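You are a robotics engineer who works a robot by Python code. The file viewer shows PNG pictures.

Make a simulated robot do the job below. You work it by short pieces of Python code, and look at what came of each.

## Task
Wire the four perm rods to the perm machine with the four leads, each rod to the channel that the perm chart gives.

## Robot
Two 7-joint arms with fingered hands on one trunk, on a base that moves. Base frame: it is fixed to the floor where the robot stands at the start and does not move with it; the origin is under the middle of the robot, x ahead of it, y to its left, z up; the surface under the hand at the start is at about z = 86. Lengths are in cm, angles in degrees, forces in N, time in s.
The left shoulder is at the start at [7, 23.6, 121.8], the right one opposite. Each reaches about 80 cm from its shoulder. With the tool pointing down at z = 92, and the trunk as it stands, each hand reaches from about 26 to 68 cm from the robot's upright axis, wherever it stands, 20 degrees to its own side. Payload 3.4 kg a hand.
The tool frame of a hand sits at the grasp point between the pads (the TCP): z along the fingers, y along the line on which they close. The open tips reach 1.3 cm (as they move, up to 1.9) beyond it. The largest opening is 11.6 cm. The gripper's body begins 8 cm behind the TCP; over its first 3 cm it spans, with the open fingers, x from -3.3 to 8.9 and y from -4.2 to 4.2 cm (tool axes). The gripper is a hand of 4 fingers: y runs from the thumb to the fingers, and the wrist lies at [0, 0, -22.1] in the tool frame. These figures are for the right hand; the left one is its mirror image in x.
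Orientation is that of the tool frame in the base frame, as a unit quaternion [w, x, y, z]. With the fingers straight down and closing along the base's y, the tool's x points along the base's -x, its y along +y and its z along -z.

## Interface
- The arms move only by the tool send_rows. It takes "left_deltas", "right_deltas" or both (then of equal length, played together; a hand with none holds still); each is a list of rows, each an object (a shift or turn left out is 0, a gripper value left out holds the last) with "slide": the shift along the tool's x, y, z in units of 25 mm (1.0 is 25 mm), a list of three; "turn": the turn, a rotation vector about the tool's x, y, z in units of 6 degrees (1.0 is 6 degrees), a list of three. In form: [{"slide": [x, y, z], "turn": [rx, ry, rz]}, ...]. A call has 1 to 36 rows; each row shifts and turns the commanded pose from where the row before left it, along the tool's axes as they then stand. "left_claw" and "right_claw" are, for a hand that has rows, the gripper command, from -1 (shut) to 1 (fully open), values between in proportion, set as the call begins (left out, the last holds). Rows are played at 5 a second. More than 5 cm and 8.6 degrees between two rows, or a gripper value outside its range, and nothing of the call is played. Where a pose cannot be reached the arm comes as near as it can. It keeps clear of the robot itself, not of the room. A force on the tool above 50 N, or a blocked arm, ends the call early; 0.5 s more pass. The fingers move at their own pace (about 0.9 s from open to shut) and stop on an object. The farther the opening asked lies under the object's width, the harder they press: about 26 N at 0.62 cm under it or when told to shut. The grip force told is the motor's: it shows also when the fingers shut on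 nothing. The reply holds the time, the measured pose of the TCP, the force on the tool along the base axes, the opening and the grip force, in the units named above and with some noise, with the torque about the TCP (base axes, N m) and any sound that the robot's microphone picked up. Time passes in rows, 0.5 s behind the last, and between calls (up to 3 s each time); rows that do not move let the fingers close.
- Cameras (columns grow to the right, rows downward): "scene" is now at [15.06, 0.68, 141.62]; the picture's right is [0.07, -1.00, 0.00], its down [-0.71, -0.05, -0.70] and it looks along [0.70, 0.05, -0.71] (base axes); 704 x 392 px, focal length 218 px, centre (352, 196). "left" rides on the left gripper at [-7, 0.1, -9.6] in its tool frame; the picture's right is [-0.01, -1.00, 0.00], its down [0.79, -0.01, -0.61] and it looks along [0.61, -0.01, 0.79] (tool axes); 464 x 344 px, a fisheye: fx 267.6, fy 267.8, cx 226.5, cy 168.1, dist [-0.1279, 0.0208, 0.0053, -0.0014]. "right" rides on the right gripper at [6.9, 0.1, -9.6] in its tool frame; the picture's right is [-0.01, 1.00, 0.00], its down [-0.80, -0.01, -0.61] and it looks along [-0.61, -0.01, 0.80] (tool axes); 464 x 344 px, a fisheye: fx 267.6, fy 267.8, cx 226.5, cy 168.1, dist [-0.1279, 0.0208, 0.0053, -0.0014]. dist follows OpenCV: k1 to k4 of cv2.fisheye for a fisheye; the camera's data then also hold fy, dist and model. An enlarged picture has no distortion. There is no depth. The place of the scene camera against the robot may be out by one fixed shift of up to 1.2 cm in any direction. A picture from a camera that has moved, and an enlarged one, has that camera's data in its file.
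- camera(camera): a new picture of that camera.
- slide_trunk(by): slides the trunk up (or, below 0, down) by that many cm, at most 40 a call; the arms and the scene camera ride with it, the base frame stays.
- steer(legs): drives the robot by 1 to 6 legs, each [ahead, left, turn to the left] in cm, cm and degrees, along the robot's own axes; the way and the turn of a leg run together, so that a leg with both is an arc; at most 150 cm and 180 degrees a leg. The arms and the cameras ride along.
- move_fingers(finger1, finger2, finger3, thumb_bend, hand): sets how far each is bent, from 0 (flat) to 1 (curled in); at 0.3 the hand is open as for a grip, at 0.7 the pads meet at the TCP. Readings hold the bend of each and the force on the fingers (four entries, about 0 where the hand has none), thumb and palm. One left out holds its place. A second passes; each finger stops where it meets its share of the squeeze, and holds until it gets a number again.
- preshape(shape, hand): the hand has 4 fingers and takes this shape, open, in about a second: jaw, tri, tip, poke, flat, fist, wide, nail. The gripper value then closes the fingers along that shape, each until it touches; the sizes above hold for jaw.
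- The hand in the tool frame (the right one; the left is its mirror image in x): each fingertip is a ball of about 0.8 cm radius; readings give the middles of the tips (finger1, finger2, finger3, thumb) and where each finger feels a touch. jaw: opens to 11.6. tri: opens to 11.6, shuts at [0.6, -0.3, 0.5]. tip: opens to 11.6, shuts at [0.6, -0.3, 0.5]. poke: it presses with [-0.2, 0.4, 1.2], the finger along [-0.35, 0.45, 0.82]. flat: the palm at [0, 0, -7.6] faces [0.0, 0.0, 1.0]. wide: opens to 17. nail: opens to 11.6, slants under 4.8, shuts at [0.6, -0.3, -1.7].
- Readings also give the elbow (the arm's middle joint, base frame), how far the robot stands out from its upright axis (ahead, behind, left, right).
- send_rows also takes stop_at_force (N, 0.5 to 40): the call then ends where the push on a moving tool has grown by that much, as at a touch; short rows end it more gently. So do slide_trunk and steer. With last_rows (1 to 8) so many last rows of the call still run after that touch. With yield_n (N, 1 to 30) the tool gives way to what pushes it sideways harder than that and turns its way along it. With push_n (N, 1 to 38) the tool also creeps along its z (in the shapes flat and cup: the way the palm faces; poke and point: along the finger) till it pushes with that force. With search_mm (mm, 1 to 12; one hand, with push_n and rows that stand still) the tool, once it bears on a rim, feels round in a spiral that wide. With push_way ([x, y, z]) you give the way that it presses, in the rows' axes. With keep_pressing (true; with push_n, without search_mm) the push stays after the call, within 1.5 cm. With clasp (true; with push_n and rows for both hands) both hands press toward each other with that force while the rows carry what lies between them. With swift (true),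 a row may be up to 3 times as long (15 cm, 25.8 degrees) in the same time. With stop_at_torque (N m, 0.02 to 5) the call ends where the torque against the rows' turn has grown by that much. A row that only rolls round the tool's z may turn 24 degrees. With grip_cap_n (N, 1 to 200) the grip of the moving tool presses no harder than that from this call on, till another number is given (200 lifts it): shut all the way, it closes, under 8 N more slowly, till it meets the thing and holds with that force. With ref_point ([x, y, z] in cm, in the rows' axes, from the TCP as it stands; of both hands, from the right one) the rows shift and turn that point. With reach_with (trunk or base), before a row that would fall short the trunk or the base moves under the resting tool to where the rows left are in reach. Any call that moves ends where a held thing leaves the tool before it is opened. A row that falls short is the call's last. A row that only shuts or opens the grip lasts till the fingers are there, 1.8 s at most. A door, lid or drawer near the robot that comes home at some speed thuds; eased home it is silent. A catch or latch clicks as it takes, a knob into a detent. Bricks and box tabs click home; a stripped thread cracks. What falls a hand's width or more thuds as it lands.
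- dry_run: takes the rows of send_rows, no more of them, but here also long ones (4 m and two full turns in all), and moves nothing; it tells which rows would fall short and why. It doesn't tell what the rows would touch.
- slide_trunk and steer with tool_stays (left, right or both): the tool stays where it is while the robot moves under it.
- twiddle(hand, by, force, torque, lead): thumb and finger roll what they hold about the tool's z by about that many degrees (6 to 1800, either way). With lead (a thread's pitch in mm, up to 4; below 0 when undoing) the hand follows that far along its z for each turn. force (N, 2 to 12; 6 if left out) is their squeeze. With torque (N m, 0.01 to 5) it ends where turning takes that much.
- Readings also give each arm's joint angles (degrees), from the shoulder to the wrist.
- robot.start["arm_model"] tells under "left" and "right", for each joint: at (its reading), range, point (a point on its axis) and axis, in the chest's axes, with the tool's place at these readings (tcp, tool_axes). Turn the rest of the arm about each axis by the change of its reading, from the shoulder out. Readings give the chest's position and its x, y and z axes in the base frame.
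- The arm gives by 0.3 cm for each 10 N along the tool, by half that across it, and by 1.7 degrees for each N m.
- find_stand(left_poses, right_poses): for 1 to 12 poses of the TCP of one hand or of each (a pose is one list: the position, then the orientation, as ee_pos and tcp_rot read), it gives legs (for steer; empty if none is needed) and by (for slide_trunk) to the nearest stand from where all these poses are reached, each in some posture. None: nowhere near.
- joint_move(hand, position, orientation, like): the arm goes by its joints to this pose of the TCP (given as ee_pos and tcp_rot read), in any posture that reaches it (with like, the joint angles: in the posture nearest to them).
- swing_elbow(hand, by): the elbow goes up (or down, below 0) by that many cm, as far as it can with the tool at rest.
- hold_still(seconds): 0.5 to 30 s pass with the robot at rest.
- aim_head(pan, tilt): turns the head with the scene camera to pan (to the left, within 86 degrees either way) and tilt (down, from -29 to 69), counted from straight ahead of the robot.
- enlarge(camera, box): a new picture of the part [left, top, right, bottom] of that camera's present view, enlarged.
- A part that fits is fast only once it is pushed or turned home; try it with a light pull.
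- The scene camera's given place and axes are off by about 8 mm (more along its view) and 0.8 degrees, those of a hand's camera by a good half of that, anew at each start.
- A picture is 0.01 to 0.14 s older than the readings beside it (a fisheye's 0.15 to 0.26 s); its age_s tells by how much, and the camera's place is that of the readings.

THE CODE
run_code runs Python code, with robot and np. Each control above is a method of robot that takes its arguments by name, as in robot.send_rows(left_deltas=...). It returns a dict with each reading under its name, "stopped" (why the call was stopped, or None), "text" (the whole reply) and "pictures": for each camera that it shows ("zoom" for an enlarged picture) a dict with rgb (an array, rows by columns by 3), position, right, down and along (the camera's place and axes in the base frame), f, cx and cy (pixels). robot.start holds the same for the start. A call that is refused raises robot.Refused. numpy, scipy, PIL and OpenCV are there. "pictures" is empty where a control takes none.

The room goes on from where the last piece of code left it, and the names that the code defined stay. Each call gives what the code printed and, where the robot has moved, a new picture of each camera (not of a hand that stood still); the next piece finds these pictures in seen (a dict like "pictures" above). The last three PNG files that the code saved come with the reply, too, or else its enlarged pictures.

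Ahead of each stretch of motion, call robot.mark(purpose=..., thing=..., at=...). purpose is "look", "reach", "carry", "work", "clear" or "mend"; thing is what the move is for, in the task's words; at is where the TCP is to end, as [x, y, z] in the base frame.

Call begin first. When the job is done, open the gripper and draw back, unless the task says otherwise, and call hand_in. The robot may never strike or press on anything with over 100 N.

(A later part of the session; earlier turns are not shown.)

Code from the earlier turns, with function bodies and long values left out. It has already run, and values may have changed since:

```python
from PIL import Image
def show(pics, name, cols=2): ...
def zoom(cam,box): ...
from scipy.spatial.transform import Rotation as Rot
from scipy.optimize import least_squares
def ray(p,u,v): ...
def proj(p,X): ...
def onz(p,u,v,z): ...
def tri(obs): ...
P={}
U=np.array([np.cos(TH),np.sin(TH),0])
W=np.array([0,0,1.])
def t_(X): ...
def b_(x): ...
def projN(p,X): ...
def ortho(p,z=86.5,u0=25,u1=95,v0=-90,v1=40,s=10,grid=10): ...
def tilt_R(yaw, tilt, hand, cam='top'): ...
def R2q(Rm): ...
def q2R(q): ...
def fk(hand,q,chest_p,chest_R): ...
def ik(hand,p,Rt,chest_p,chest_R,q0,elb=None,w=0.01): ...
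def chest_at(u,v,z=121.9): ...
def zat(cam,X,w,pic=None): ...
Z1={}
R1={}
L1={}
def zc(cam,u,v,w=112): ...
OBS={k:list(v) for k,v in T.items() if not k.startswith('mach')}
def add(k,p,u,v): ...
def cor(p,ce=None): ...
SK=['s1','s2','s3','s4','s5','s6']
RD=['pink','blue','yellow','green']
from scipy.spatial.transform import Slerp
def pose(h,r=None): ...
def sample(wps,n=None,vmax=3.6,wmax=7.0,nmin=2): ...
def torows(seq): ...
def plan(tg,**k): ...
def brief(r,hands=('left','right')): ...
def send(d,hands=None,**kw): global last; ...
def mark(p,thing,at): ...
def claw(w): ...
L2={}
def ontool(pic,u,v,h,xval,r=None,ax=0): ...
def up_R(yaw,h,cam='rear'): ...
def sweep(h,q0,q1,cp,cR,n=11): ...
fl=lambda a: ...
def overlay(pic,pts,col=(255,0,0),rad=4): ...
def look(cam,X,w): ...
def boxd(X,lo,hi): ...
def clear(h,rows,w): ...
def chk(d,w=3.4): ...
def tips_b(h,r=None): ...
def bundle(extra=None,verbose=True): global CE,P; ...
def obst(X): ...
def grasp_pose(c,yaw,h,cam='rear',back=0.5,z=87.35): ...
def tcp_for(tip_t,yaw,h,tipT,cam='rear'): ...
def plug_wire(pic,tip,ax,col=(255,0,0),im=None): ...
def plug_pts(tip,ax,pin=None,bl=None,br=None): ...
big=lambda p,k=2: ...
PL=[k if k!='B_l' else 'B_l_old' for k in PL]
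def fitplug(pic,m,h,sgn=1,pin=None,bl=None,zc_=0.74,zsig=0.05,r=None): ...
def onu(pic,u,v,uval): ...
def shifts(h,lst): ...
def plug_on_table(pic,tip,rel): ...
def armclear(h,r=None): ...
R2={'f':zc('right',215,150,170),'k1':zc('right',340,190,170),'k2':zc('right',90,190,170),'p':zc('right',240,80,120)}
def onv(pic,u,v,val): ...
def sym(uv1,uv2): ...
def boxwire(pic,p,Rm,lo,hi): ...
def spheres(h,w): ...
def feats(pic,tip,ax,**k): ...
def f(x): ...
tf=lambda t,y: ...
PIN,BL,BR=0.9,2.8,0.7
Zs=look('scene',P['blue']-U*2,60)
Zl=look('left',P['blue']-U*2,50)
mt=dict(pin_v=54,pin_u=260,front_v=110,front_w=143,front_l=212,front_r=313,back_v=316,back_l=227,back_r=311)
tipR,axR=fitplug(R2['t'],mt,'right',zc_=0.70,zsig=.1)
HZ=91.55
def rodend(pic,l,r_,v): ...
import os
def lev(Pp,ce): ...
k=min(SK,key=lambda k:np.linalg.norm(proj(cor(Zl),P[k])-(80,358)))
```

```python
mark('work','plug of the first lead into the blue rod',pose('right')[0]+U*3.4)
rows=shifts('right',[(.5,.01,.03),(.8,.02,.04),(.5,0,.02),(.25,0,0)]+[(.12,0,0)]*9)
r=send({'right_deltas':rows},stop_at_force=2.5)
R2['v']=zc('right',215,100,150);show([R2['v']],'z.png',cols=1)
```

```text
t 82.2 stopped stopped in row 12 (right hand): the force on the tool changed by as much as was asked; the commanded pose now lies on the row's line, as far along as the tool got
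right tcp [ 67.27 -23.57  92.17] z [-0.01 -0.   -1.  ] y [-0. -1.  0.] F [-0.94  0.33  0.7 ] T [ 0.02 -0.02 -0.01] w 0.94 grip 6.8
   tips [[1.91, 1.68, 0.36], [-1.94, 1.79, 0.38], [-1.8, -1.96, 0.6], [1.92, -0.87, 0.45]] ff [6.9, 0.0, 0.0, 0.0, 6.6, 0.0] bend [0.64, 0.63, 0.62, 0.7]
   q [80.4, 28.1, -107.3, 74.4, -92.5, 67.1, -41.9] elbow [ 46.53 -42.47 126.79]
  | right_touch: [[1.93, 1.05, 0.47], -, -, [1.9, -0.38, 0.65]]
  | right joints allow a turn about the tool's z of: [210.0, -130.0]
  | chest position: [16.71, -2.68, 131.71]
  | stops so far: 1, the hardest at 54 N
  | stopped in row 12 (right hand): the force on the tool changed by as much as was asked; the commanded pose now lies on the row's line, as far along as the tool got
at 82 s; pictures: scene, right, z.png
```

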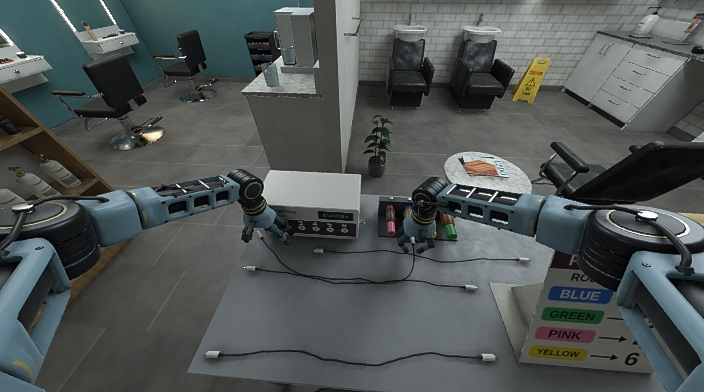

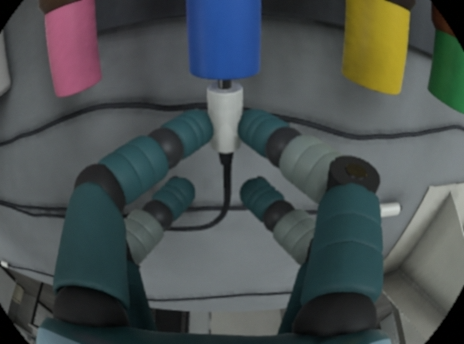

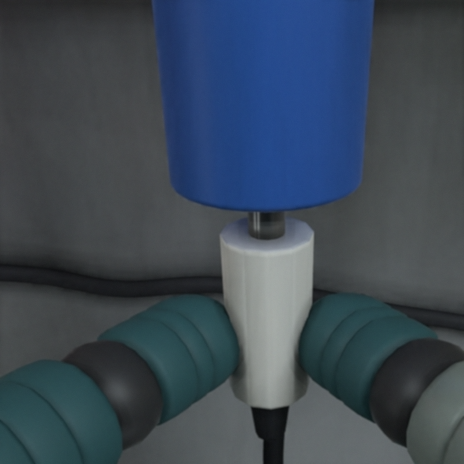

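```python
R2['w']=zc('right',215,130,150)
show([R2['t'],R2['w']],'z.png')
mv=dict(pin_u=266,front_v=217,front_w=251,front_l=219,front_r=315,back_v=409,back_l=230,back_r=308)
fitplug(R2['v'],mv,'right',zc_=0.72,zsig=.1)
a=t_(onz(cor(R2['v']),266,210,91.47+1.38));print('rod top edge',a)
Zs=look('scene',P['blue']-U*3,40);show([Zs],'z2.png',cols=1)
```

```text
tipT [4.31 0.47 0.75] pitch up 1.5 yaw 0.3 res [ 0.2 -1.2  0.2  1.1 -1.4  1.1 -0.5  0.5  1. ] tip [ 71.57 -24.05  91.38] axis [ 1.   -0.01  0.02]
rod top edge [ 71.51 -24.04  92.85]
at 82 s; pictures: z.png, z2.png
```

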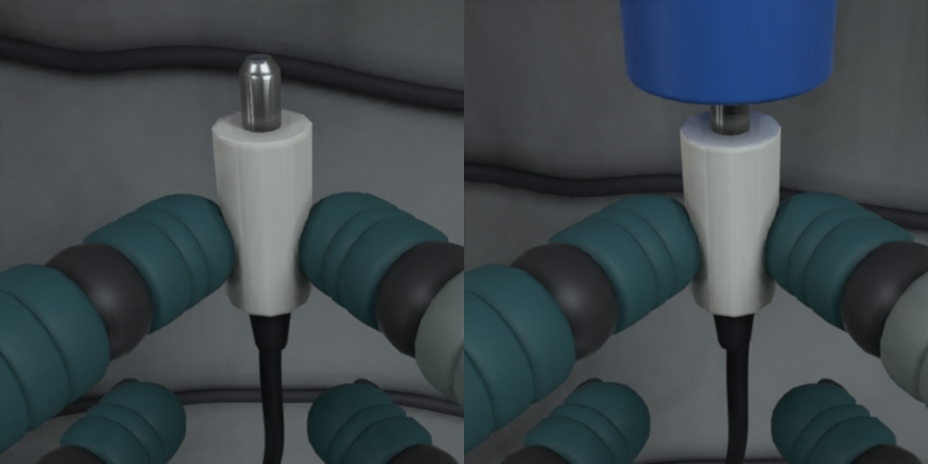

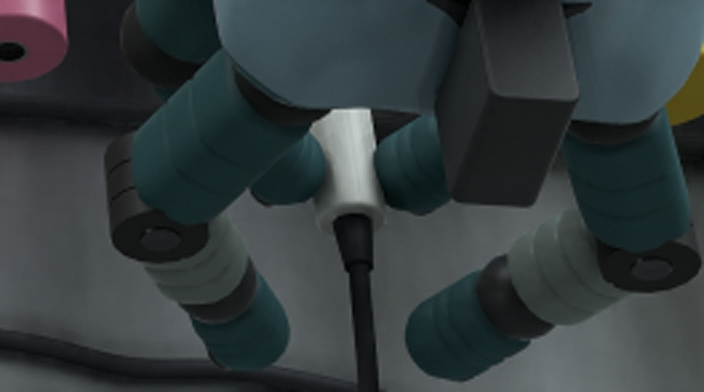

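```python
rows=shifts('right',[(.03,-.02,.06)]+[(.1,0,0)]*8)
r=send({'right_deltas':rows},stop_at_force=4)
R2['x']=zc('right',215,130,150);show([R2['w'],R2['x']],'z.png')
```

```text
t 83.9 stopped stopped in row 6 (right hand): the force on the tool changed by as much as was asked; the commanded pose now lies on the row's line, as far along as the tool got
right tcp [ 67.32 -23.53  92.13] z [-0.01 -0.   -1.  ] y [-0. -1.  0.] F [-2.27  0.16  0.  ] T [ 0.    0.01 -0.03] w 0.94 grip 7.1
   tips [[1.91, 1.68, 0.36], [-1.94, 1.79, 0.38], [-1.8, -1.96, 0.6], [1.82, -0.88, 0.55]] ff [7.0, 0.0, 0.0, 0.1, 6.5, 0.1] bend [0.64, 0.63, 0.62, 0.7]
   q [80.3, 27.8, -107.2, 73.8, -92.3, 67.3, -42.2] elbow [ 46.21 -41.91 126.58]
  | right_touch: [[1.92, 1.08, 0.5], -, -, [1.87, -0.36, 0.58]]
  | right joints allow a turn about the tool's z of: [210.0, -120.0]
  | chest position: [16.69, -2.69, 131.71]
  | stops so far: 1, the hardest at 54 N
  | stopped in row 6 (right hand): the force on the tool changed by as much as was asked; the commanded pose now lies on the row's line, as far along as the tool got
at 84 s; pictures: scene, z.png
```

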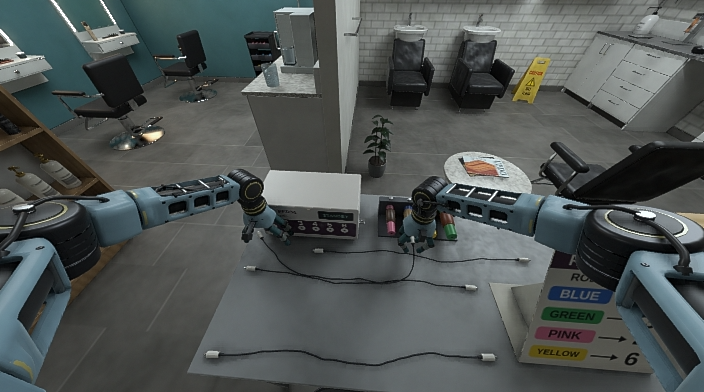

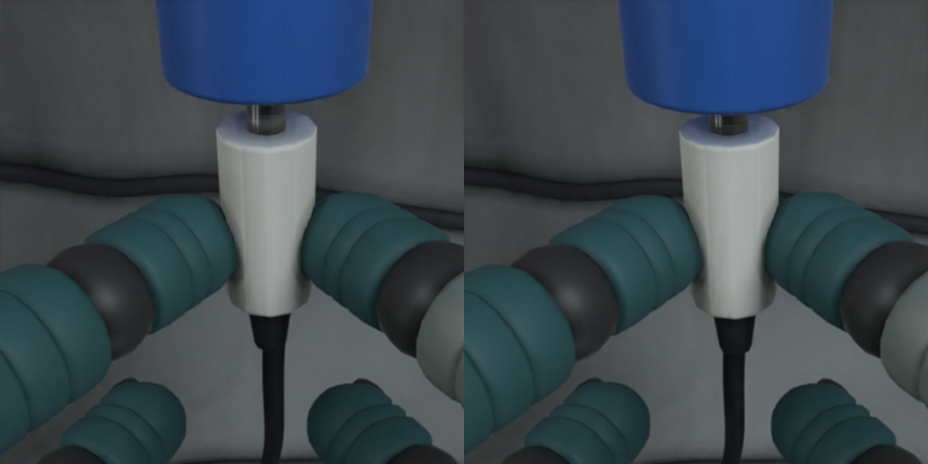

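```python
R2['y']=zc('right',222,88,60);show([big(R2['y'])],'z.png',cols=1)
for k,vr,vp in (('w',103,146),('x',113,148)):
    a=t_(onz(cor(R2[k]),266,vr,91.47+1.38));b=t_(onz(cor(R2[k]),266,vp,91.42+.7));print(k,a,b,'gap %.2f'%(a[0]-b[0]))
mx=dict(pin_u=730-464,front_w=148,front_l=679-464,front_r=780-464,back_v=317,back_l=694-464,back_r=776-464)
fitplug(R2['x'],mx,'right',zc_=0.72,zsig=.1)
```

```text
w [ 71.51 -24.05  92.85] [ 70.7  -24.04  92.12] gap 0.81
x [ 71.68 -23.93  92.85] [ 70.96 -23.92  92.12] gap 0.72
tipT [4.58 0.39 0.62] pitch up 2.8 yaw -0.4 res [-1.   0.1  1.   0.3 -0.1 -1.4  1.   0.3] tip [ 71.89 -23.92  91.46] axis [1.   0.   0.04]
at 84 s; pictures: z.png
```

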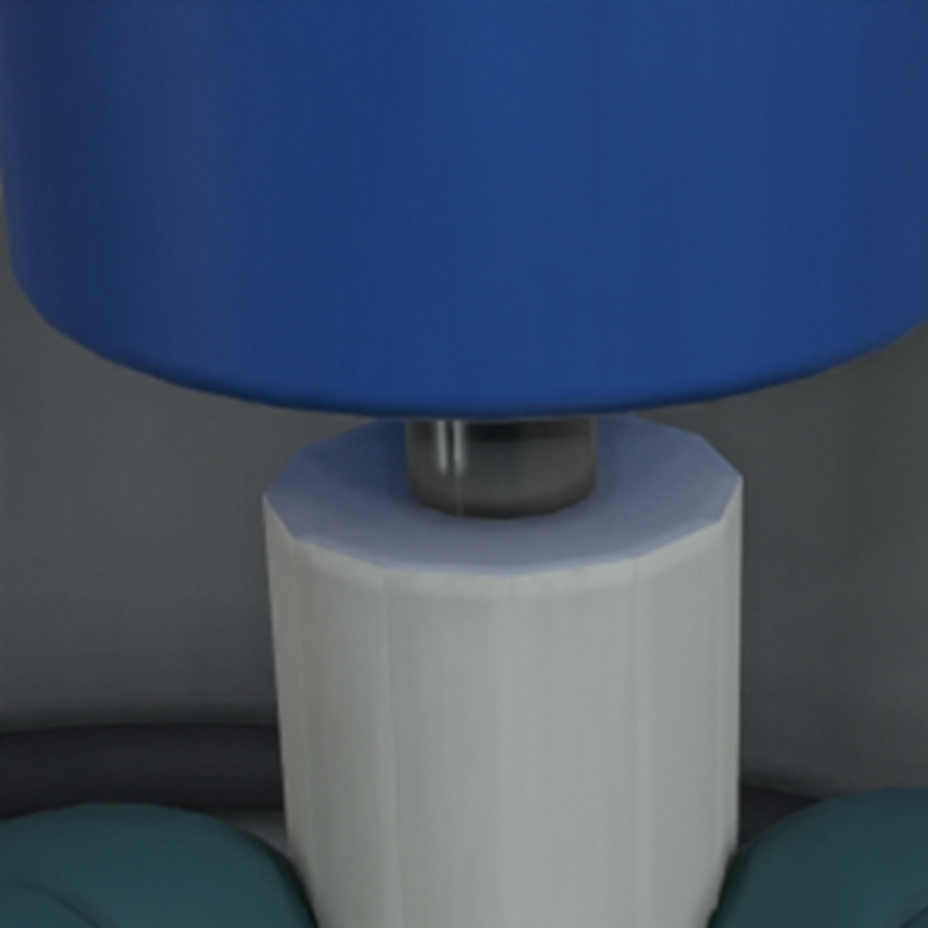

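```python
r=send({'right_deltas':[{}]*7},push_n=6,push_way=[1,0,0])
print(t_(r['right_mean force']))
R2['z']=zc('right',215,130,150);show([R2['x'],R2['z']],'z.png')
```

```text
t 85.5 stopped None
right tcp [ 67.4  -23.53  92.28] z [-0.01 -0.   -1.  ] y [-0. -1.  0.] F [-5.31 -0.06  0.3 ] T [-0.02  0.05  0.  ] w 0.94 grip 7.2
   tips [[1.91, 1.68, 0.36], [-1.94, 1.79, 0.38], [-1.8, -1.96, 0.6], [1.82, -0.88, 0.55]] ff [7.0, 0.0, 0.0, 0.0, 6.7, 0.0] bend [0.64, 0.63, 0.62, 0.7]
   q [80.2, 27.5, -107.1, 73.1, -92.1, 67.4, -42.6] elbow [ 46.33 -41.9  126.86]
  | left_mean force: [-0.06, 0.14, -0.05]
  | right_mean force: [-4.06, -1.79, 0.22]
  | right_touch: [[1.82, 1.07, 0.49], -, -, [1.85, -0.32, 0.61]]
  | right joints allow a turn about the tool's z of: [210.0, -120.0]
  | chest position: [16.64, -2.67, 131.59]
  | stops so far: 1, the hardest at 54 N
[-4.42 -0.36  0.22]
at 86 s; pictures: scene, z.png
```

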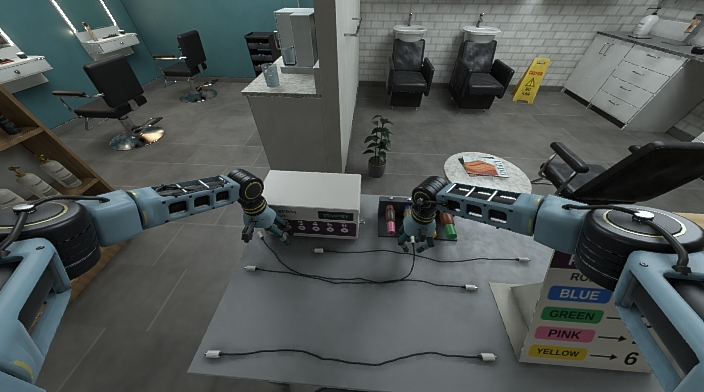

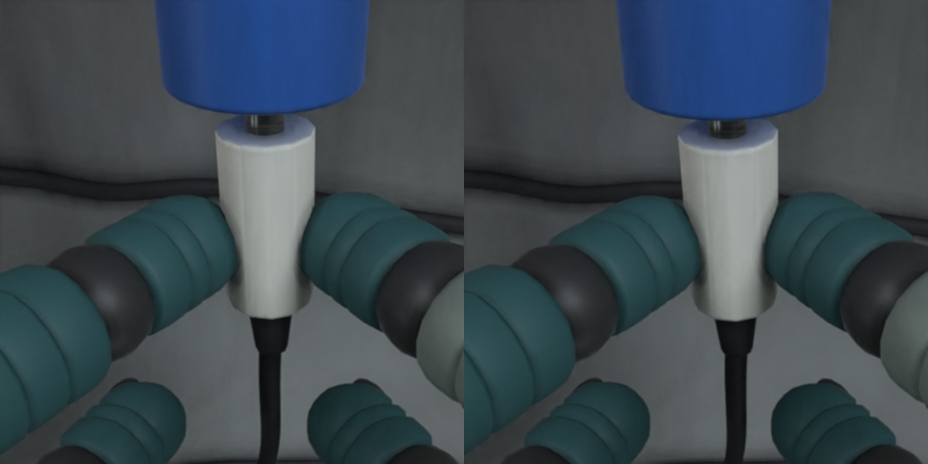

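```python
r=send({'right_deltas':shifts('right',[(0,.01,.04)]*4)+[{}]*3},push_n=5.5,push_way=[1,0,0])
print(t_(r['right_mean force']))
R2['aa']=zc('right',215,130,150);show([R2['z'],R2['aa']],'z.png')
```

```text
t 87.2 stopped None
right tcp [ 67.54 -23.64  92.35] z [-0.01 -0.   -1.  ] y [-0. -1.  0.] F [-5.25 -0.18  0.5 ] T [-0.02 -0.   -0.03] w 0.94 grip 6.4
   tips [[1.91, 1.68, 0.36], [-1.94, 1.79, 0.38], [-1.8, -1.96, 0.6], [1.82, -0.88, 0.55]] ff [6.9, 0.0, 0.1, 0.1, 6.5, 0.0] bend [0.64, 0.63, 0.62, 0.7]
   q [80.4, 27.6, -106.9, 73.1, -92.0, 67.6, -42.7] elbow [ 46.68 -42.04 126.55]
  | left_mean force: [0.03, -0.06, 0.22]
  | right_mean force: [-4.48, -1.44, 0.21]
  | right_touch: [[1.8, 1.08, 0.53], -, -, [1.8, -0.26, 0.6]]
  | right joints allow a turn about the tool's z of: [210.0, -120.0]
  | chest position: [16.64, -2.67, 131.59]
  | stops so far: 1, the hardest at 54 N
[-4.7   0.11  0.21]
at 87 s; pictures: scene, z.png
```

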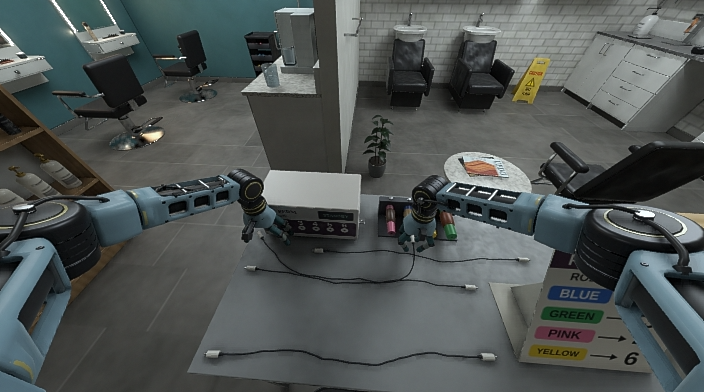

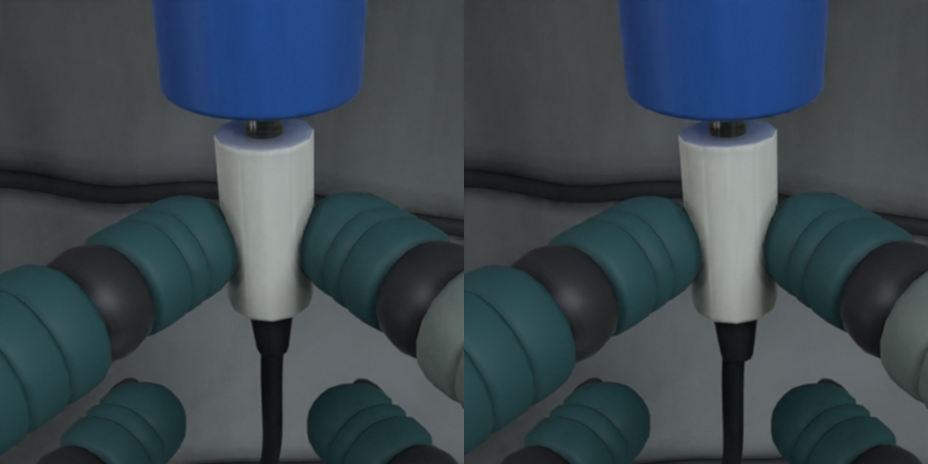

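```python
r=send({'right_deltas':shifts('right',[(-.09,0,-.06)])})
La=zc('left',270,150,130);Zm=look('scene',b_((62,-5,86.7)),330)
show([La],'z.png',cols=1)
Image.fromarray(ortho(cor(Zm),z=86.4,u0=48,u1=76,v0=-66,v1=32,s=14,grid=5)).save('z2.png')
```

```text
t 87.6 stopped None
right tcp [ 67.52 -23.55  92.37] z [-0.01 -0.   -1.  ] y [-0. -1.  0.] F [-2.04  1.13  1.3 ] T [ 0.03  0.02 -0.01] w 0.94 grip 6.5
   tips [[1.91, 1.68, 0.36], [-1.94, 1.79, 0.38], [-1.8, -1.96, 0.6], [1.82, -0.88, 0.55]] ff [6.7, 0.0, 0.1, 0.0, 6.7, 0.0] bend [0.64, 0.63, 0.62, 0.7]
   q [80.4, 27.7, -107.0, 73.5, -92.2, 67.5, -42.5] elbow [ 46.44 -41.99 126.86]
  | right_touch: [[1.74, 1.05, 0.44], -, -, [1.79, -0.26, 0.6]]
  | right joints allow a turn about the tool's z of: [210.0, -120.0]
  | chest position: [16.71, -2.71, 131.6]
  | stops so far: 1, the hardest at 54 N
at 88 s; pictures: scene, z.png, z2.png
```

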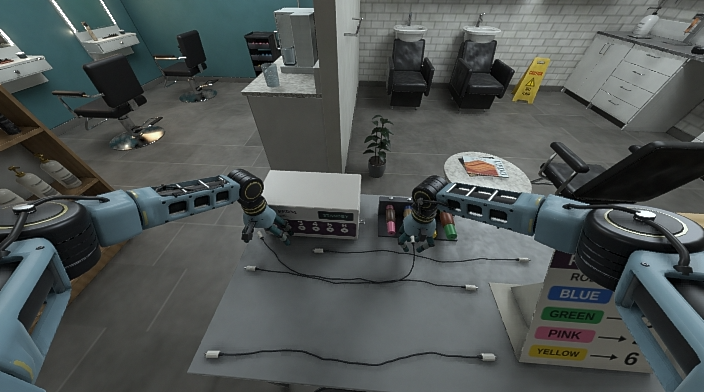

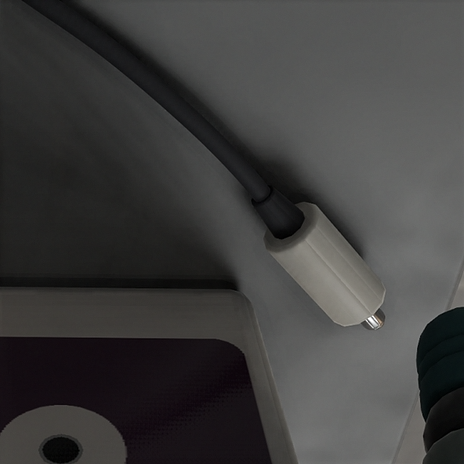

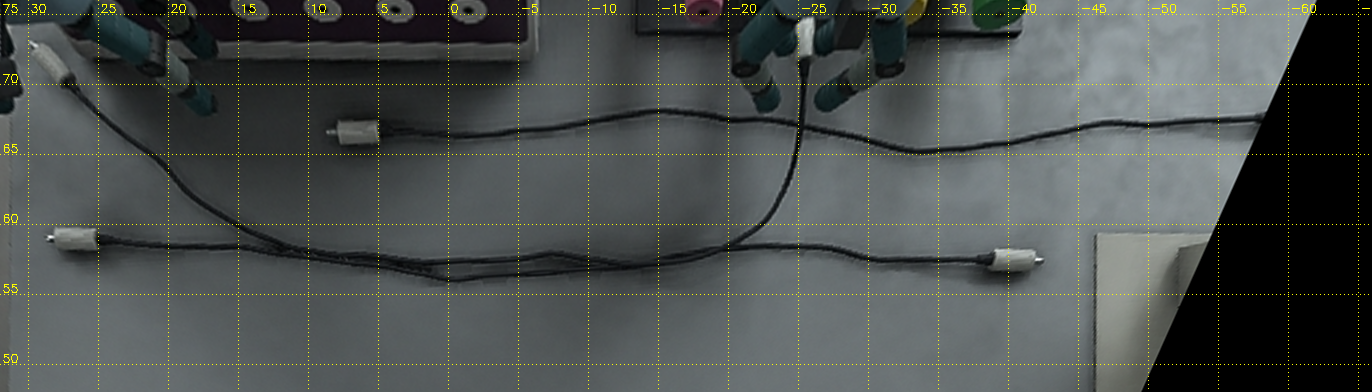

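```python
PZ=86.70;TZ=86.0
c,yaw=plug_on_table(La,(381,326),(262,195))
cab=[t_(onz(cor(La),u,v,z)) for u,v,z in((262,195,86.7),(200,130,86.6),(130,70,86.45),(50,5,86.3))];print(np.array(cab))
r=robot.preshape(shape='tip',hand='left');last=r
g,Rg=grasp_pose(cab[1],10,'left',back=0,z=87.55);print(t_(g))
d=plan({'left':[(g+W*3.2,Rg),(g,Rg)]},vmax=1.1,wmax=3);chk(d,1.7)
```

```text
plug centre [70.98 27.94 86.7 ] yaw 43.1 len 4.85
[[69.21 26.28 86.7 ]
 [67.77 24.85 86.6 ]
 [66.58 23.39 86.45]
 [65.38 21.85 86.3 ]]
[65.88 24.52 87.55]
left 9 rows; clearance {'machine': (1.2, 'body', 0), 'table': (0.2, 'tip', 8)}
every row is in reach
at 89 s; pictures: scene
```

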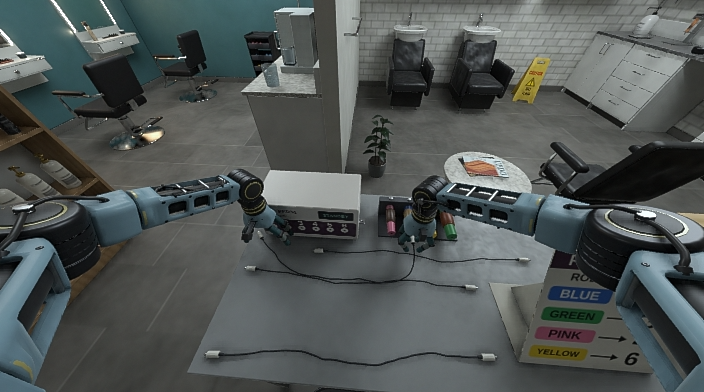

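```python
mark('mend','cord behind the fallen left plug',g)
r=send(d,left_claw=claw(1.7))
Lb=zc('left',235,180,170)
r=robot.move_fingers(finger2=0.71,finger3=0.71,hand='left');last=r;brief(r,['left'])
Lc=zc('left',235,180,170);show([Lb,Lc],'z.png')
```

```text
t 90.8 stopped None
left tcp [65.82 24.66 87.65] z [-0. -0. -1.] y [ 0.17 -0.98  0.  ] F [-0.92 -0.53  0.3 ] T [-0.04 -0.02  0.03] w 1.64 grip 0.0
   tips [[-1.83, 1.68, 0.49], [1.92, 1.59, 0.3], [1.85, -1.61, 0.4], [-1.9, -1.61, 0.49]] ff [0.0, 0.0, 0.1, 0.0, 0.0, 0.1] bend [0.64, 0.65, 0.65, 0.65]
   q [72.5, 48.1, -104.1, 72.4, 86.4, -60.8, -53.1] elbow [ 40.53  33.86 124.98]
  | right_touch: [[1.73, 1.13, 0.57], -, -, [1.71, -0.31, 0.57]]
  | left joints allow a turn about the tool's z of: [110.0, -220.0]
  | chest position: [16.72, -2.69, 131.6]
  | stops so far: 1, the hardest at 54 N
t 91.7 stopped None
left tcp [65.82 24.66 87.66] z [-0. -0. -1.] y [ 0.17 -0.98  0.  ] F [ 0.05  1.04 -0.1 ] T [-0.03  0.   -0.03] w 1.79 grip 0.1
   tips [[-1.83, 1.68, 0.49], [1.89, 0.94, 0.35], [1.93, -0.78, 0.45], [-1.9, -1.61, 0.49]] ff [0.0, 0.0, 0.0, 0.1, 0.0, 0.1] bend [0.64, 0.7, 0.7, 0.64]
   q [72.5, 48.1, -104.1, 72.4, 86.3, -60.8, -53.1] elbow [ 40.53  33.86 124.98]
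  | left_mean force: [-0.11, -0.03, -0.32]
  | right_mean force: [-2.24, -0.8, 0.16]
  | right_touch: [[1.84, 1.06, 0.55], -, -, [1.77, -0.3, 0.56]]
  | chest position: [16.72, -2.69, 131.6]
  | stops so far: 1, the hardest at 54 N
at 92 s; pictures: scene, left, z.png
```

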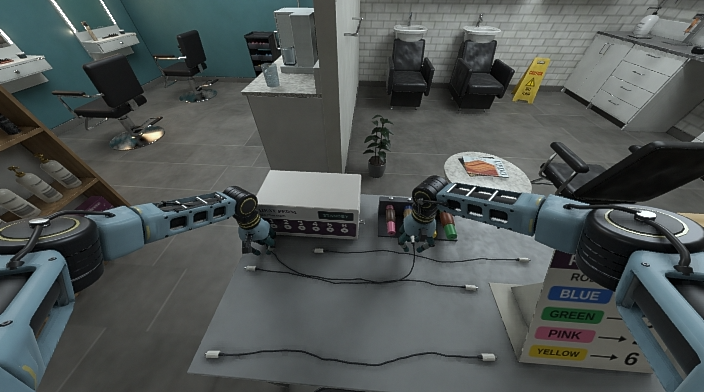

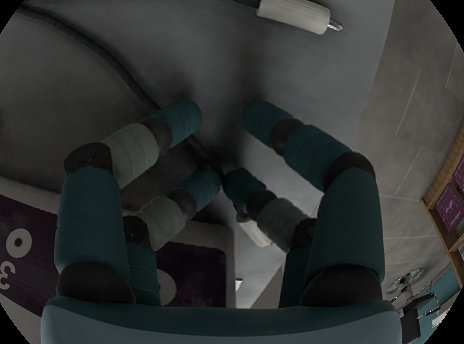

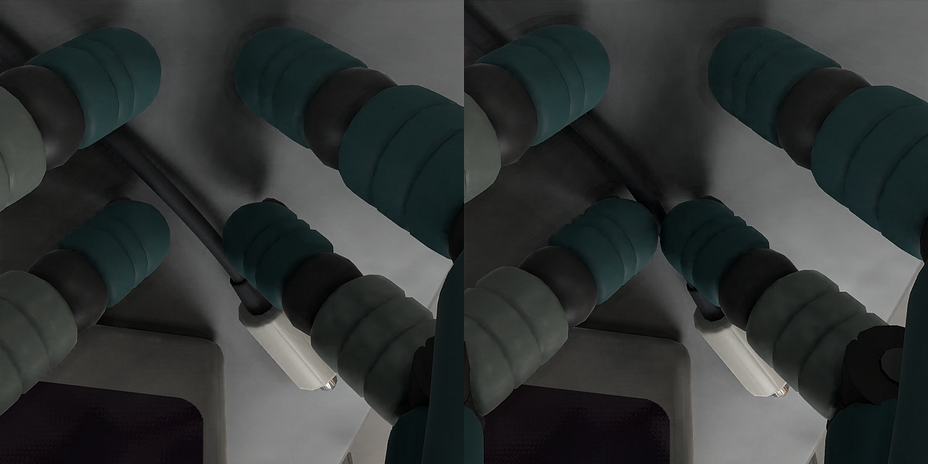

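```python
r=send({'left_deltas':[{'slide':[0,0,0.05]}]*5},stop_at_force=2)
r=robot.move_fingers(finger2=0.76,finger3=0.76,hand='left');last=r;brief(r,['left'])
p,Rm=pose('left');mark('mend','fallen left plug, drawn away from the machine',p+b_((-5.8,-2.6,0.1)))
d=plan({'left':[(p+b_((-5.8,-2.6,0.1)),Rm)]},vmax=1.2);chk(d,1.7)
r=send(d)
Lc=zc('left',235,180,170);show([Lc],'z.png',cols=1)
```

```text
t 93.2 stopped stopped in row 5 (left hand): the force on the tool changed by as much as was asked; the commanded pose now lies on the row's line, as far along as the tool got
left tcp [65.79 24.58 87.32] z [-0. -0. -1.] y [ 0.17 -0.98  0.  ] F [-0.7 -0.5  0.4] T [-0.03  0.02  0.  ] w 1.79 grip 0.1
   tips [[-1.94, 1.65, 0.49], [1.89, 0.71, 0.43], [1.93, -0.78, 0.45], [-1.9, -1.61, 0.49]] ff [0.1, 0.0, 0.0, 0.0, 0.1, 0.0] bend [0.64, 0.71, 0.7, 0.64]
   q [72.2, 47.9, -104.0, 72.0, 86.3, -60.7, -53.3] elbow [ 40.85  33.71 124.79]
  | right_touch: [[1.78, 1.11, 0.54], -, -, [1.78, -0.32, 0.59]]
  | left joints allow a turn about the tool's z of: [110.0, -220.0]
  | chest position: [16.72, -2.69, 131.59]
  | stops so far: 1, the hardest at 54 N
  | stopped in row 5 (left hand): the force on the tool changed by as much as was asked; the commanded pose now lies on the row's line, as far along as the tool got
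t 94.1 stopped None
left tcp [65.8  24.59 87.32] z [-0. -0. -1.] y [ 0.17 -0.98  0.  ] F [-0.03 -0.09  0.6 ] T [-0.02 -0.03  0.  ] w 1.79 grip 0.2
   tips [[-1.94, 1.65, 0.49], [1.99, 0.62, 0.2], [1.9, -0.62, 0.25], [-1.9, -1.61, 0.49]] ff [0.1, 0.0, 0.1, 0.0, 0.0, 0.1] bend [0.64, 0.71, 0.71, 0.64]
   q [72.2, 48.0, -104.0, 72.0, 86.3, -60.7, -53.3] elbow [ 40.85  33.71 124.79]
  | left_mean force: [0.01, 0.02, 0.08]
  | right_mean force: [-2.1, -0.68, -0.32]
  | right_touch: [[1.81, 1.17, 0.58], -, -, [1.78, -0.34, 0.6]]
  | chest position: [16.72, -2.69, 131.6]
  | stops so far: 1, the hardest at 54 N
left 8 rows; clearance {'machine': (2.1, 'root', 0), 'table': (0.0, 'tip', 0)}
every row is in reach
t 96.1 stopped None
left tcp [60.1  22.05 87.32] z [-0.  0. -1.] y [ 0.17 -0.98 -0.  ] F [1.71 0.36 2.  ] T [-0.01  0.03  0.02] w 1.74 grip 0.8
   tips [[-1.89, 1.57, 0.52], [1.99, 0.62, 0.2], [1.9, -0.62, 0.25], [-1.9, -1.61, 0.49]] ff [1.0, 0.0, 0.0, 0.1, 1.0, 0.0] bend [0.64, 0.71, 0.71, 0.64]
   q [71.9, 55.8, -105.8, 91.0, 77.6, -59.8, -39.8] elbow [ 38.4   36.44 125.33]
  | left_touch: [[-1.78, 1.84, 1.47], -, -, [-1.89, -1.74, 1.36]]
  | right_touch: [[1.87, 1.08, 0.62], -, -, [1.82, -0.32, 0.62]]
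  | left joints allow a turn about the tool's z of: [130.0, -210.0]
  | chest position: [16.7, -2.71, 131.6]
  | stops so far: 1, the hardest at 54 N
at 96 s; pictures: scene, left, z.png
```

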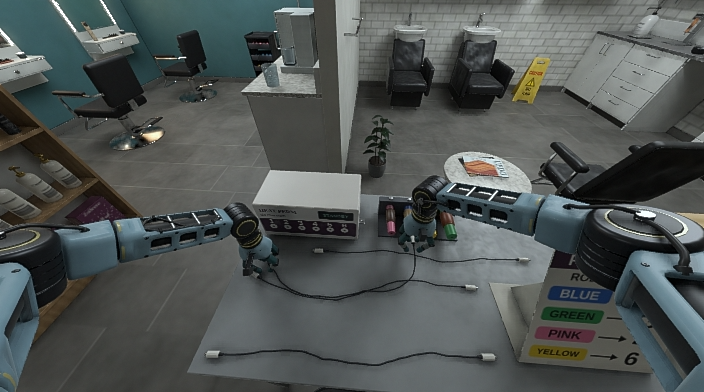

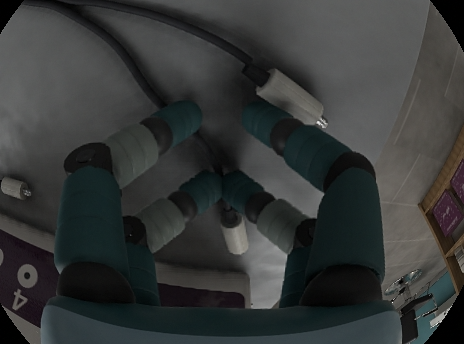

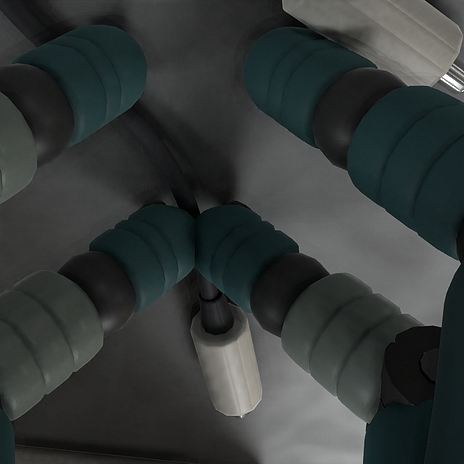

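```python
c,yaw=plug_on_table(Lc,(242,417),(210,293))
def fit_table(pic,m,c0,yaw0):
    def f(x):
        ax=b_((np.cos(x[2]),np.sin(x[2]),0));F=feats(pic,b_((x[0],x[1],PZ))+ax*(PIN+BL/2),ax);return np.array([F[k]-m[k] for k in m])
    o=least_squares(f,[c0[0],c0[1],np.radians(yaw0)]);print('centre',o.x[:2],'yaw %.1f'%np.degrees(o.x[2]),o.fun.round(1));return np.array([o.x[0],o.x[1],PZ]),np.degrees(o.x[2])
c,yaw=fit_table(Lc,dict(front_v=416,front_r=262,back_l=190,rel_u=210,pin_u=241),c,yaw)
g,Rg=grasp_pose(c,yaw,'left',back=0.2,z=87.75);print(t_(g))
p,Rm=pose('left');Rh=Slerp([0,1],Rot.from_matrix([Rm,Rg]))
d=plan({'left':[(p+W*1.2,Rm),(g+W*1.6,Rg),(g,Rg)]},vmax=1.1,wmax=4);chk(d,2.6)
```

```text
plug centre [66.2  23.89 86.7 ] yaw 21.0 len 4.94
centre [66.16 23.89] yaw 21.1 [ 0.   0.5 -0.6  0.3 -0.2]
[64.18 23.12 87.75]
left 9 rows; clearance {'machine': (2.6, 'knuckle', 8), 'table': (0.3, 'tip', 0)}
every row is in reach
at 96 s; pictures: scene
```

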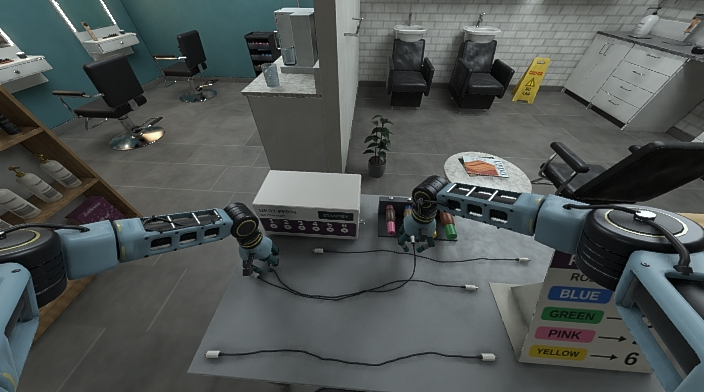

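```python
def grasp_pose(c,yaw,h,cam='rear',back=0.5,z=87.35,tilt=0):
    y=np.radians(yaw);ax=np.array([np.cos(y),np.sin(y),0]);t=np.array(c,float)-ax*(back+1.92);t[2]=z
    return b_(t),tilt_R(yaw,tilt,h,'top' if cam=='front' else 'under')
g,Rg=grasp_pose(c,yaw,'left',back=0.55,z=87.8,tilt=-2.5)
d=plan({'left':[(p+W*1.2,Rm),(g+W*1.6,Rg),(g,Rg)]},vmax=1.1,wmax=4);d['left_deltas']=[{}]+d['left_deltas']
mark('mend','fallen left plug of the first lead',g-W*.35)
r=send(d,left_claw=claw(2.4))
Ld=zc('left',222,185,130);show([Ld],'z.png',cols=1)
```

```text
t 98.7 stopped None
left tcp [63.92 22.86 87.88] z [-0.04 -0.02 -1.  ] y [ 0.35 -0.94  0.01] F [ 0.09 -0.03 -0.1 ] T [0.02 0.02 0.02] w 2.46 grip 0.0
   tips [[-1.84, 1.96, 0.45], [1.97, 2.0, 0.5], [1.89, -2.04, 0.51], [-1.89, -2.07, 0.42]] ff [0.0, 0.0, 0.0, 0.0, 0.0, 0.0] bend [0.62, 0.62, 0.61, 0.61]
   q [72.6, 49.9, -103.9, 77.9, 86.1, -62.4, -39.0] elbow [ 39.96  34.57 125.07]
  | right_touch: [[1.72, 1.05, 0.65], -, -, [1.85, -0.29, 0.61]]
  | left joints allow a turn about the tool's z of: [130.0, -210.0]
  | chest position: [16.73, -2.69, 131.63]
  | stops so far: 1, the hardest at 54 N
at 99 s; pictures: scene, left, z.png
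```

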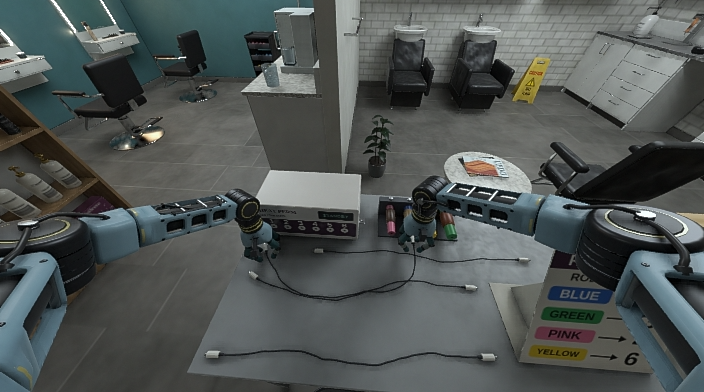

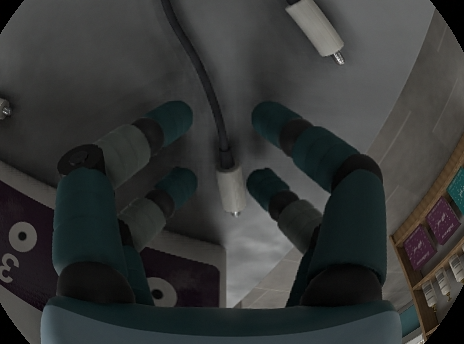

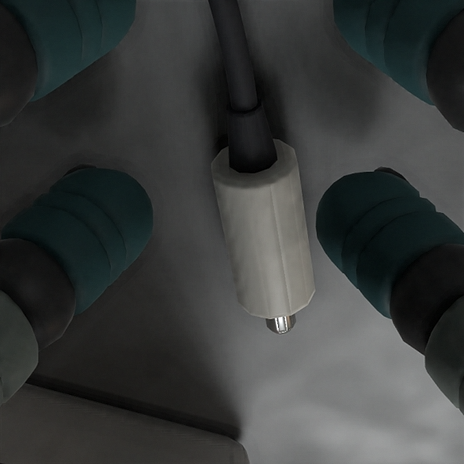

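```python
c,yaw=fit_table(Ld,dict(pin_v=334,pin_u=281,front_v=318,front_r=315,front_l=237,back_l=210,back_r=297,rel_u=244),c,yaw)
g,Rg=grasp_pose(c,yaw,'left',back=0.55,z=87.7,tilt=-2.5)
d=plan({'left':[(g,Rg)]},n=3)
r=send({'left_deltas':d['left_deltas']})
def touch_pinch(h,press=6):
    global last
    r=send({h+'_deltas':[{'slide':[0,0,0.05]}]*8},stop_at_force=4)
    r=robot.send_rows(**{h+'_deltas':[{}]*3},push_n=press);last=r
    kw=dict(finger2=0.85,finger3=0.85) if h=='left' else dict(finger1=0.85,thumb_bend=0.85)
    r=robot.move_fingers(hand=h,**kw);last=r;brief(r,[h])
touch_pinch('left')
Le=zc('left',222,185,130);show([Le],'z.png',cols=1)
```

```text
centre [66.27 24.21] yaw 29.4 [-2.3  0.2  2.3  0.9 -1.2 -0.9  1.2 -0.1]
t 99.7 stopped None
left tcp [63.9  23.   87.77] z [-0.04 -0.02 -1.  ] y [ 0.5  -0.87 -0.01] F [0.67 0.09 0.7 ] T [ 0.01  0.01 -0.03] w 2.46 grip 0.0
   tips [[-1.84, 1.96, 0.45], [1.97, 2.0, 0.5], [1.89, -2.04, 0.51], [-1.89, -2.07, 0.42]] ff [0.0, 0.0, 0.0, 0.1, 0.0, 0.0] bend [0.62, 0.62, 0.61, 0.61]
   q [72.0, 49.6, -103.3, 77.0, 86.0, -62.6, -30.5] elbow [ 40.24  34.33 124.75]
  | right_touch: [[1.8, 1.11, 0.62], -, -, [1.7, -0.34, 0.51]]
  | left joints allow a turn about the tool's z of: [140.0, -200.0]
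  | chest position: [16.72, -2.69, 131.63]
  | stops so far: 1, the hardest at 54 N
t 101.4 stopped stopped in row 6 (left hand): the force on the tool changed by as much as was asked; the commanded pose now lies on the row's line, as far along as the tool got
left tcp [64.03 23.11 87.42] z [-0.04 -0.02 -1.  ] y [ 0.5  -0.87 -0.01] F [-0.57  0.2   0.5 ] T [-0.   -0.01 -0.01] w 2.45 grip 0.0
   tips [[-1.84, 1.96, 0.45], [1.97, 2.0, 0.5], [1.89, -2.04, 0.51], [-1.89, -2.07, 0.42]] ff [0.0, 0.4, 0.0, 0.0, 0.1, 0.1] bend [0.62, 0.62, 0.62, 0.61]
   q [71.6, 49.3, -103.1, 76.5, 85.9, -62.3, -30.8] elbow [ 40.29  34.44 124.79]
  | left_touch: [-, [2.31, 2.22, 1.39], -, -]
  | right_touch: [[1.81, 1.07, 0.6], -, -, [1.98, -0.32, 0.64]]
  | left joints allow a turn about the tool's z of: [140.0, -200.0]
  | chest position: [16.72, -2.69, 131.63]
  | stops so far: 1, the hardest at 54 N
  | stopped in row 6 (left hand): the force on the tool changed by as much as was asked; the commanded pose now lies on the row's line, as far along as the tool got
t 103.3 stopped None
left tcp [64.04 23.02 87.36] z [-0.04 -0.02 -1.  ] y [ 0.5  -0.87 -0.01] F [0.48 0.15 3.5 ] T [ 0.05 -0.01  0.03] w 2.55 grip 6.1
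   tips [[-1.84, 1.96, 0.45], [1.86, 1.23, 0.13], [1.93, -1.21, 0.28], [-1.89, -2.07, 0.42]] ff [0.0, 4.0, 7.4, 0.1, 0.0, 0.1] bend [0.62, 0.68, 0.67, 0.61]
   q [71.3, 49.2, -103.1, 76.4, 85.6, -62.1, -30.6] elbow [ 40.35  34.22 124.38]
  | left_mean force: [0.46, 0.03, 3.88]
  | left_touch: [-, [1.89, 0.64, 0.41], [2.11, -1.11, 0.8], -]
  | right_mean force: [-1.54, 0.02, -0.11]
  | right_touch: [[1.82, 1.05, 0.58], -, -, [1.89, -0.23, 0.55]]
  | chest position: [16.71, -2.74, 131.63]
  | stops so far: 1, the hardest at 54 N
at 103 s; pictures: scene, left, z.png
```

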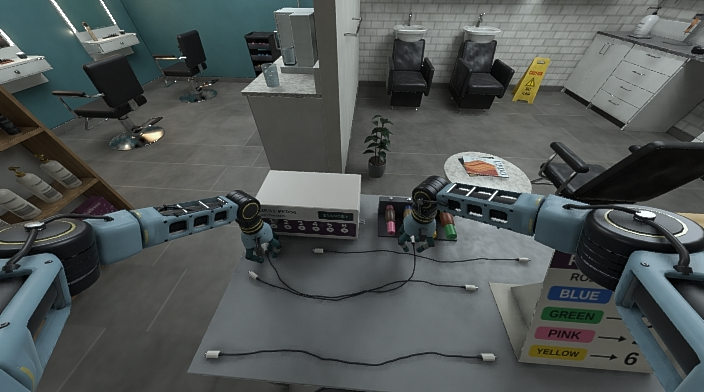

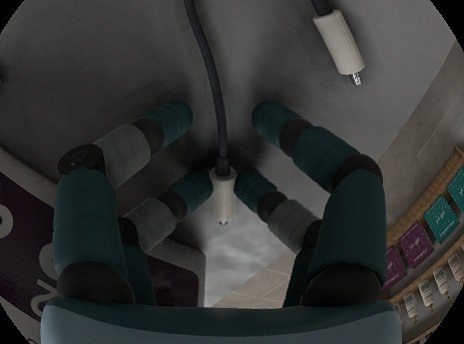

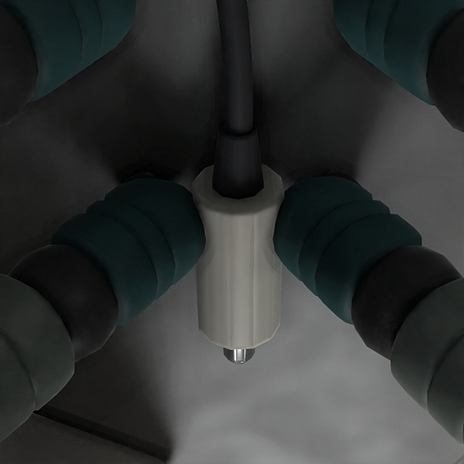

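```python
def fitplug(pic,m,h,zc_=0.72,zsig=0.1):
    # tool pose taken from the picture's own camera pose
    Rm=pose(h)[1];off=np.array([6.9,.1,-9.6]) if h=='right' else np.array([-7,.1,-9.6]);p=pic['position']-Rm@off
    def mk(x): return x[:3],np.array([np.cos(x[3])*np.cos(x[4]),np.sin(x[4]),-np.sin(x[3])])
    def f(x):
        tp,ax=mk(x);F=feats(pic,p+Rm@tp,Rm@ax)
        return np.array([(F[k]-m[k])/1.2 for k in m]+[(tp[2]-ax[2]*(tp[0]-1.9)/ax[0]-zc_)/zsig])
    o=least_squares(f,[4.8,0,.75,0,0]);tp,ax=mk(o.x);A=t_(Rm@ax)
    print('tipT',tp,'z at pinch %.2f'%(tp[2]-ax[2]*(tp[0]-1.9)/ax[0]),'world pitch %.1f yaw %.1f'%(np.degrees(np.arcsin(A[2])),np.degrees(np.arctan2(A[1],A[0]))),'res',o.fun.round(1),'tip',t_(p+Rm@tp));return tp,ax
me=dict(pin_v=364,pin_u=239,front_v=349,front_l=196,front_r=283,back_l=193,back_r=284,rel_v=127,rel_u=236)
fitplug(Le,me,'left',zsig=1)
tipL,axL=fitplug(Le,me,'left',zc_=.58,zsig=.03)
def tcp_for(tip_t,yaw,h,tipT,cam='rear',tilt=0):
    Rm=tilt_R(yaw,tilt,h,'top' if cam=='front' else 'under');return b_(tip_t)-Rm@tipT,Rm
s1=t_(P['s1']);p,Rm=pose('left')
wps=[(p+W*1.5,Rm),tcp_for((68.6,23.5,91),12,'left',tipL,tilt=-2),tcp_for((70.2,s1[1],91.45),0,'left',tipL,tilt=-1.5)]
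d=plan({'left':wps},vmax=1.3,wmax=4.5);chk(d,2.4);d['left_deltas']+=[{}]*2
mark('carry','left plug of the first lead to channel 1',wps[-1][0])
r=send(d)
Lf=zc('left',222,205,110);Zs=look('scene',P['s1']-U*1.5,40);show([big(overlay(Lf,[P['s1']]))],'z.png',cols=1);show([overlay(Zs,[P['s1'],P['s2']])],'z2.png',cols=1)
```

```text
tipT [ 5.27 -0.1   0.69] z at pinch 0.86 world pitch 0.5 yaw 30.6 res [-1.4  0.5  2.3  2.3 -2.6 -0.3 -0.7 -0.9  0.8  0.1] tip [68.53 25.8  86.37]
tipT [ 5.06 -0.1   0.55] z at pinch 0.59 world pitch -1.5 yaw 30.5 res [-2.1  0.5  3.3  1.7 -2.  -1.3  0.3 -1.   0.8  0.4] tip [68.36 25.7  86.52]
left 11 rows; clearance {'machine': (2.0, 'knuckle', 1), 'table': (0.3, 'tip', 0)}
every row is in reach
t 106.0 stopped None
left tcp [65.15 22.04 92.  ] z [-0.03 -0.   -1.  ] y [-0. -1.  0.] F [ 0.69 -0.45 -0.8 ] T [ 0.02 -0.02  0.  ] w 2.55 grip 4.3
   tips [[-1.84, 1.96, 0.45], [1.89, 0.74, 0.15], [1.94, -1.68, 0.48], [-1.89, -2.07, 0.42]] ff [0.0, 4.0, 4.2, 0.0, 0.1, 0.0] bend [0.62, 0.71, 0.64, 0.61]
   q [75.7, 50.5, -100.8, 81.1, 84.8, -68.4, -57.6] elbow [ 40.62  34.57 126.34]
  | left_mean force: [0.14, -0.19, -0.03]
  | left_touch: [-, [1.88, 0.22, 0.3], [1.86, -1.12, 0.61], -]
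  | right_mean force: [-2.68, -0.98, -0.18]
  | right_touch: [[1.79, 1.08, 0.61], -, -, [1.81, -0.28, 0.53]]
  | left joints allow a turn about the tool's z of: [110.0, -230.0]
  | chest position: [16.73, -2.69, 131.63]
  | stops so far: 1, the hardest at 54 N
at 106 s; pictures: scene, left, z.png, z2.png
```

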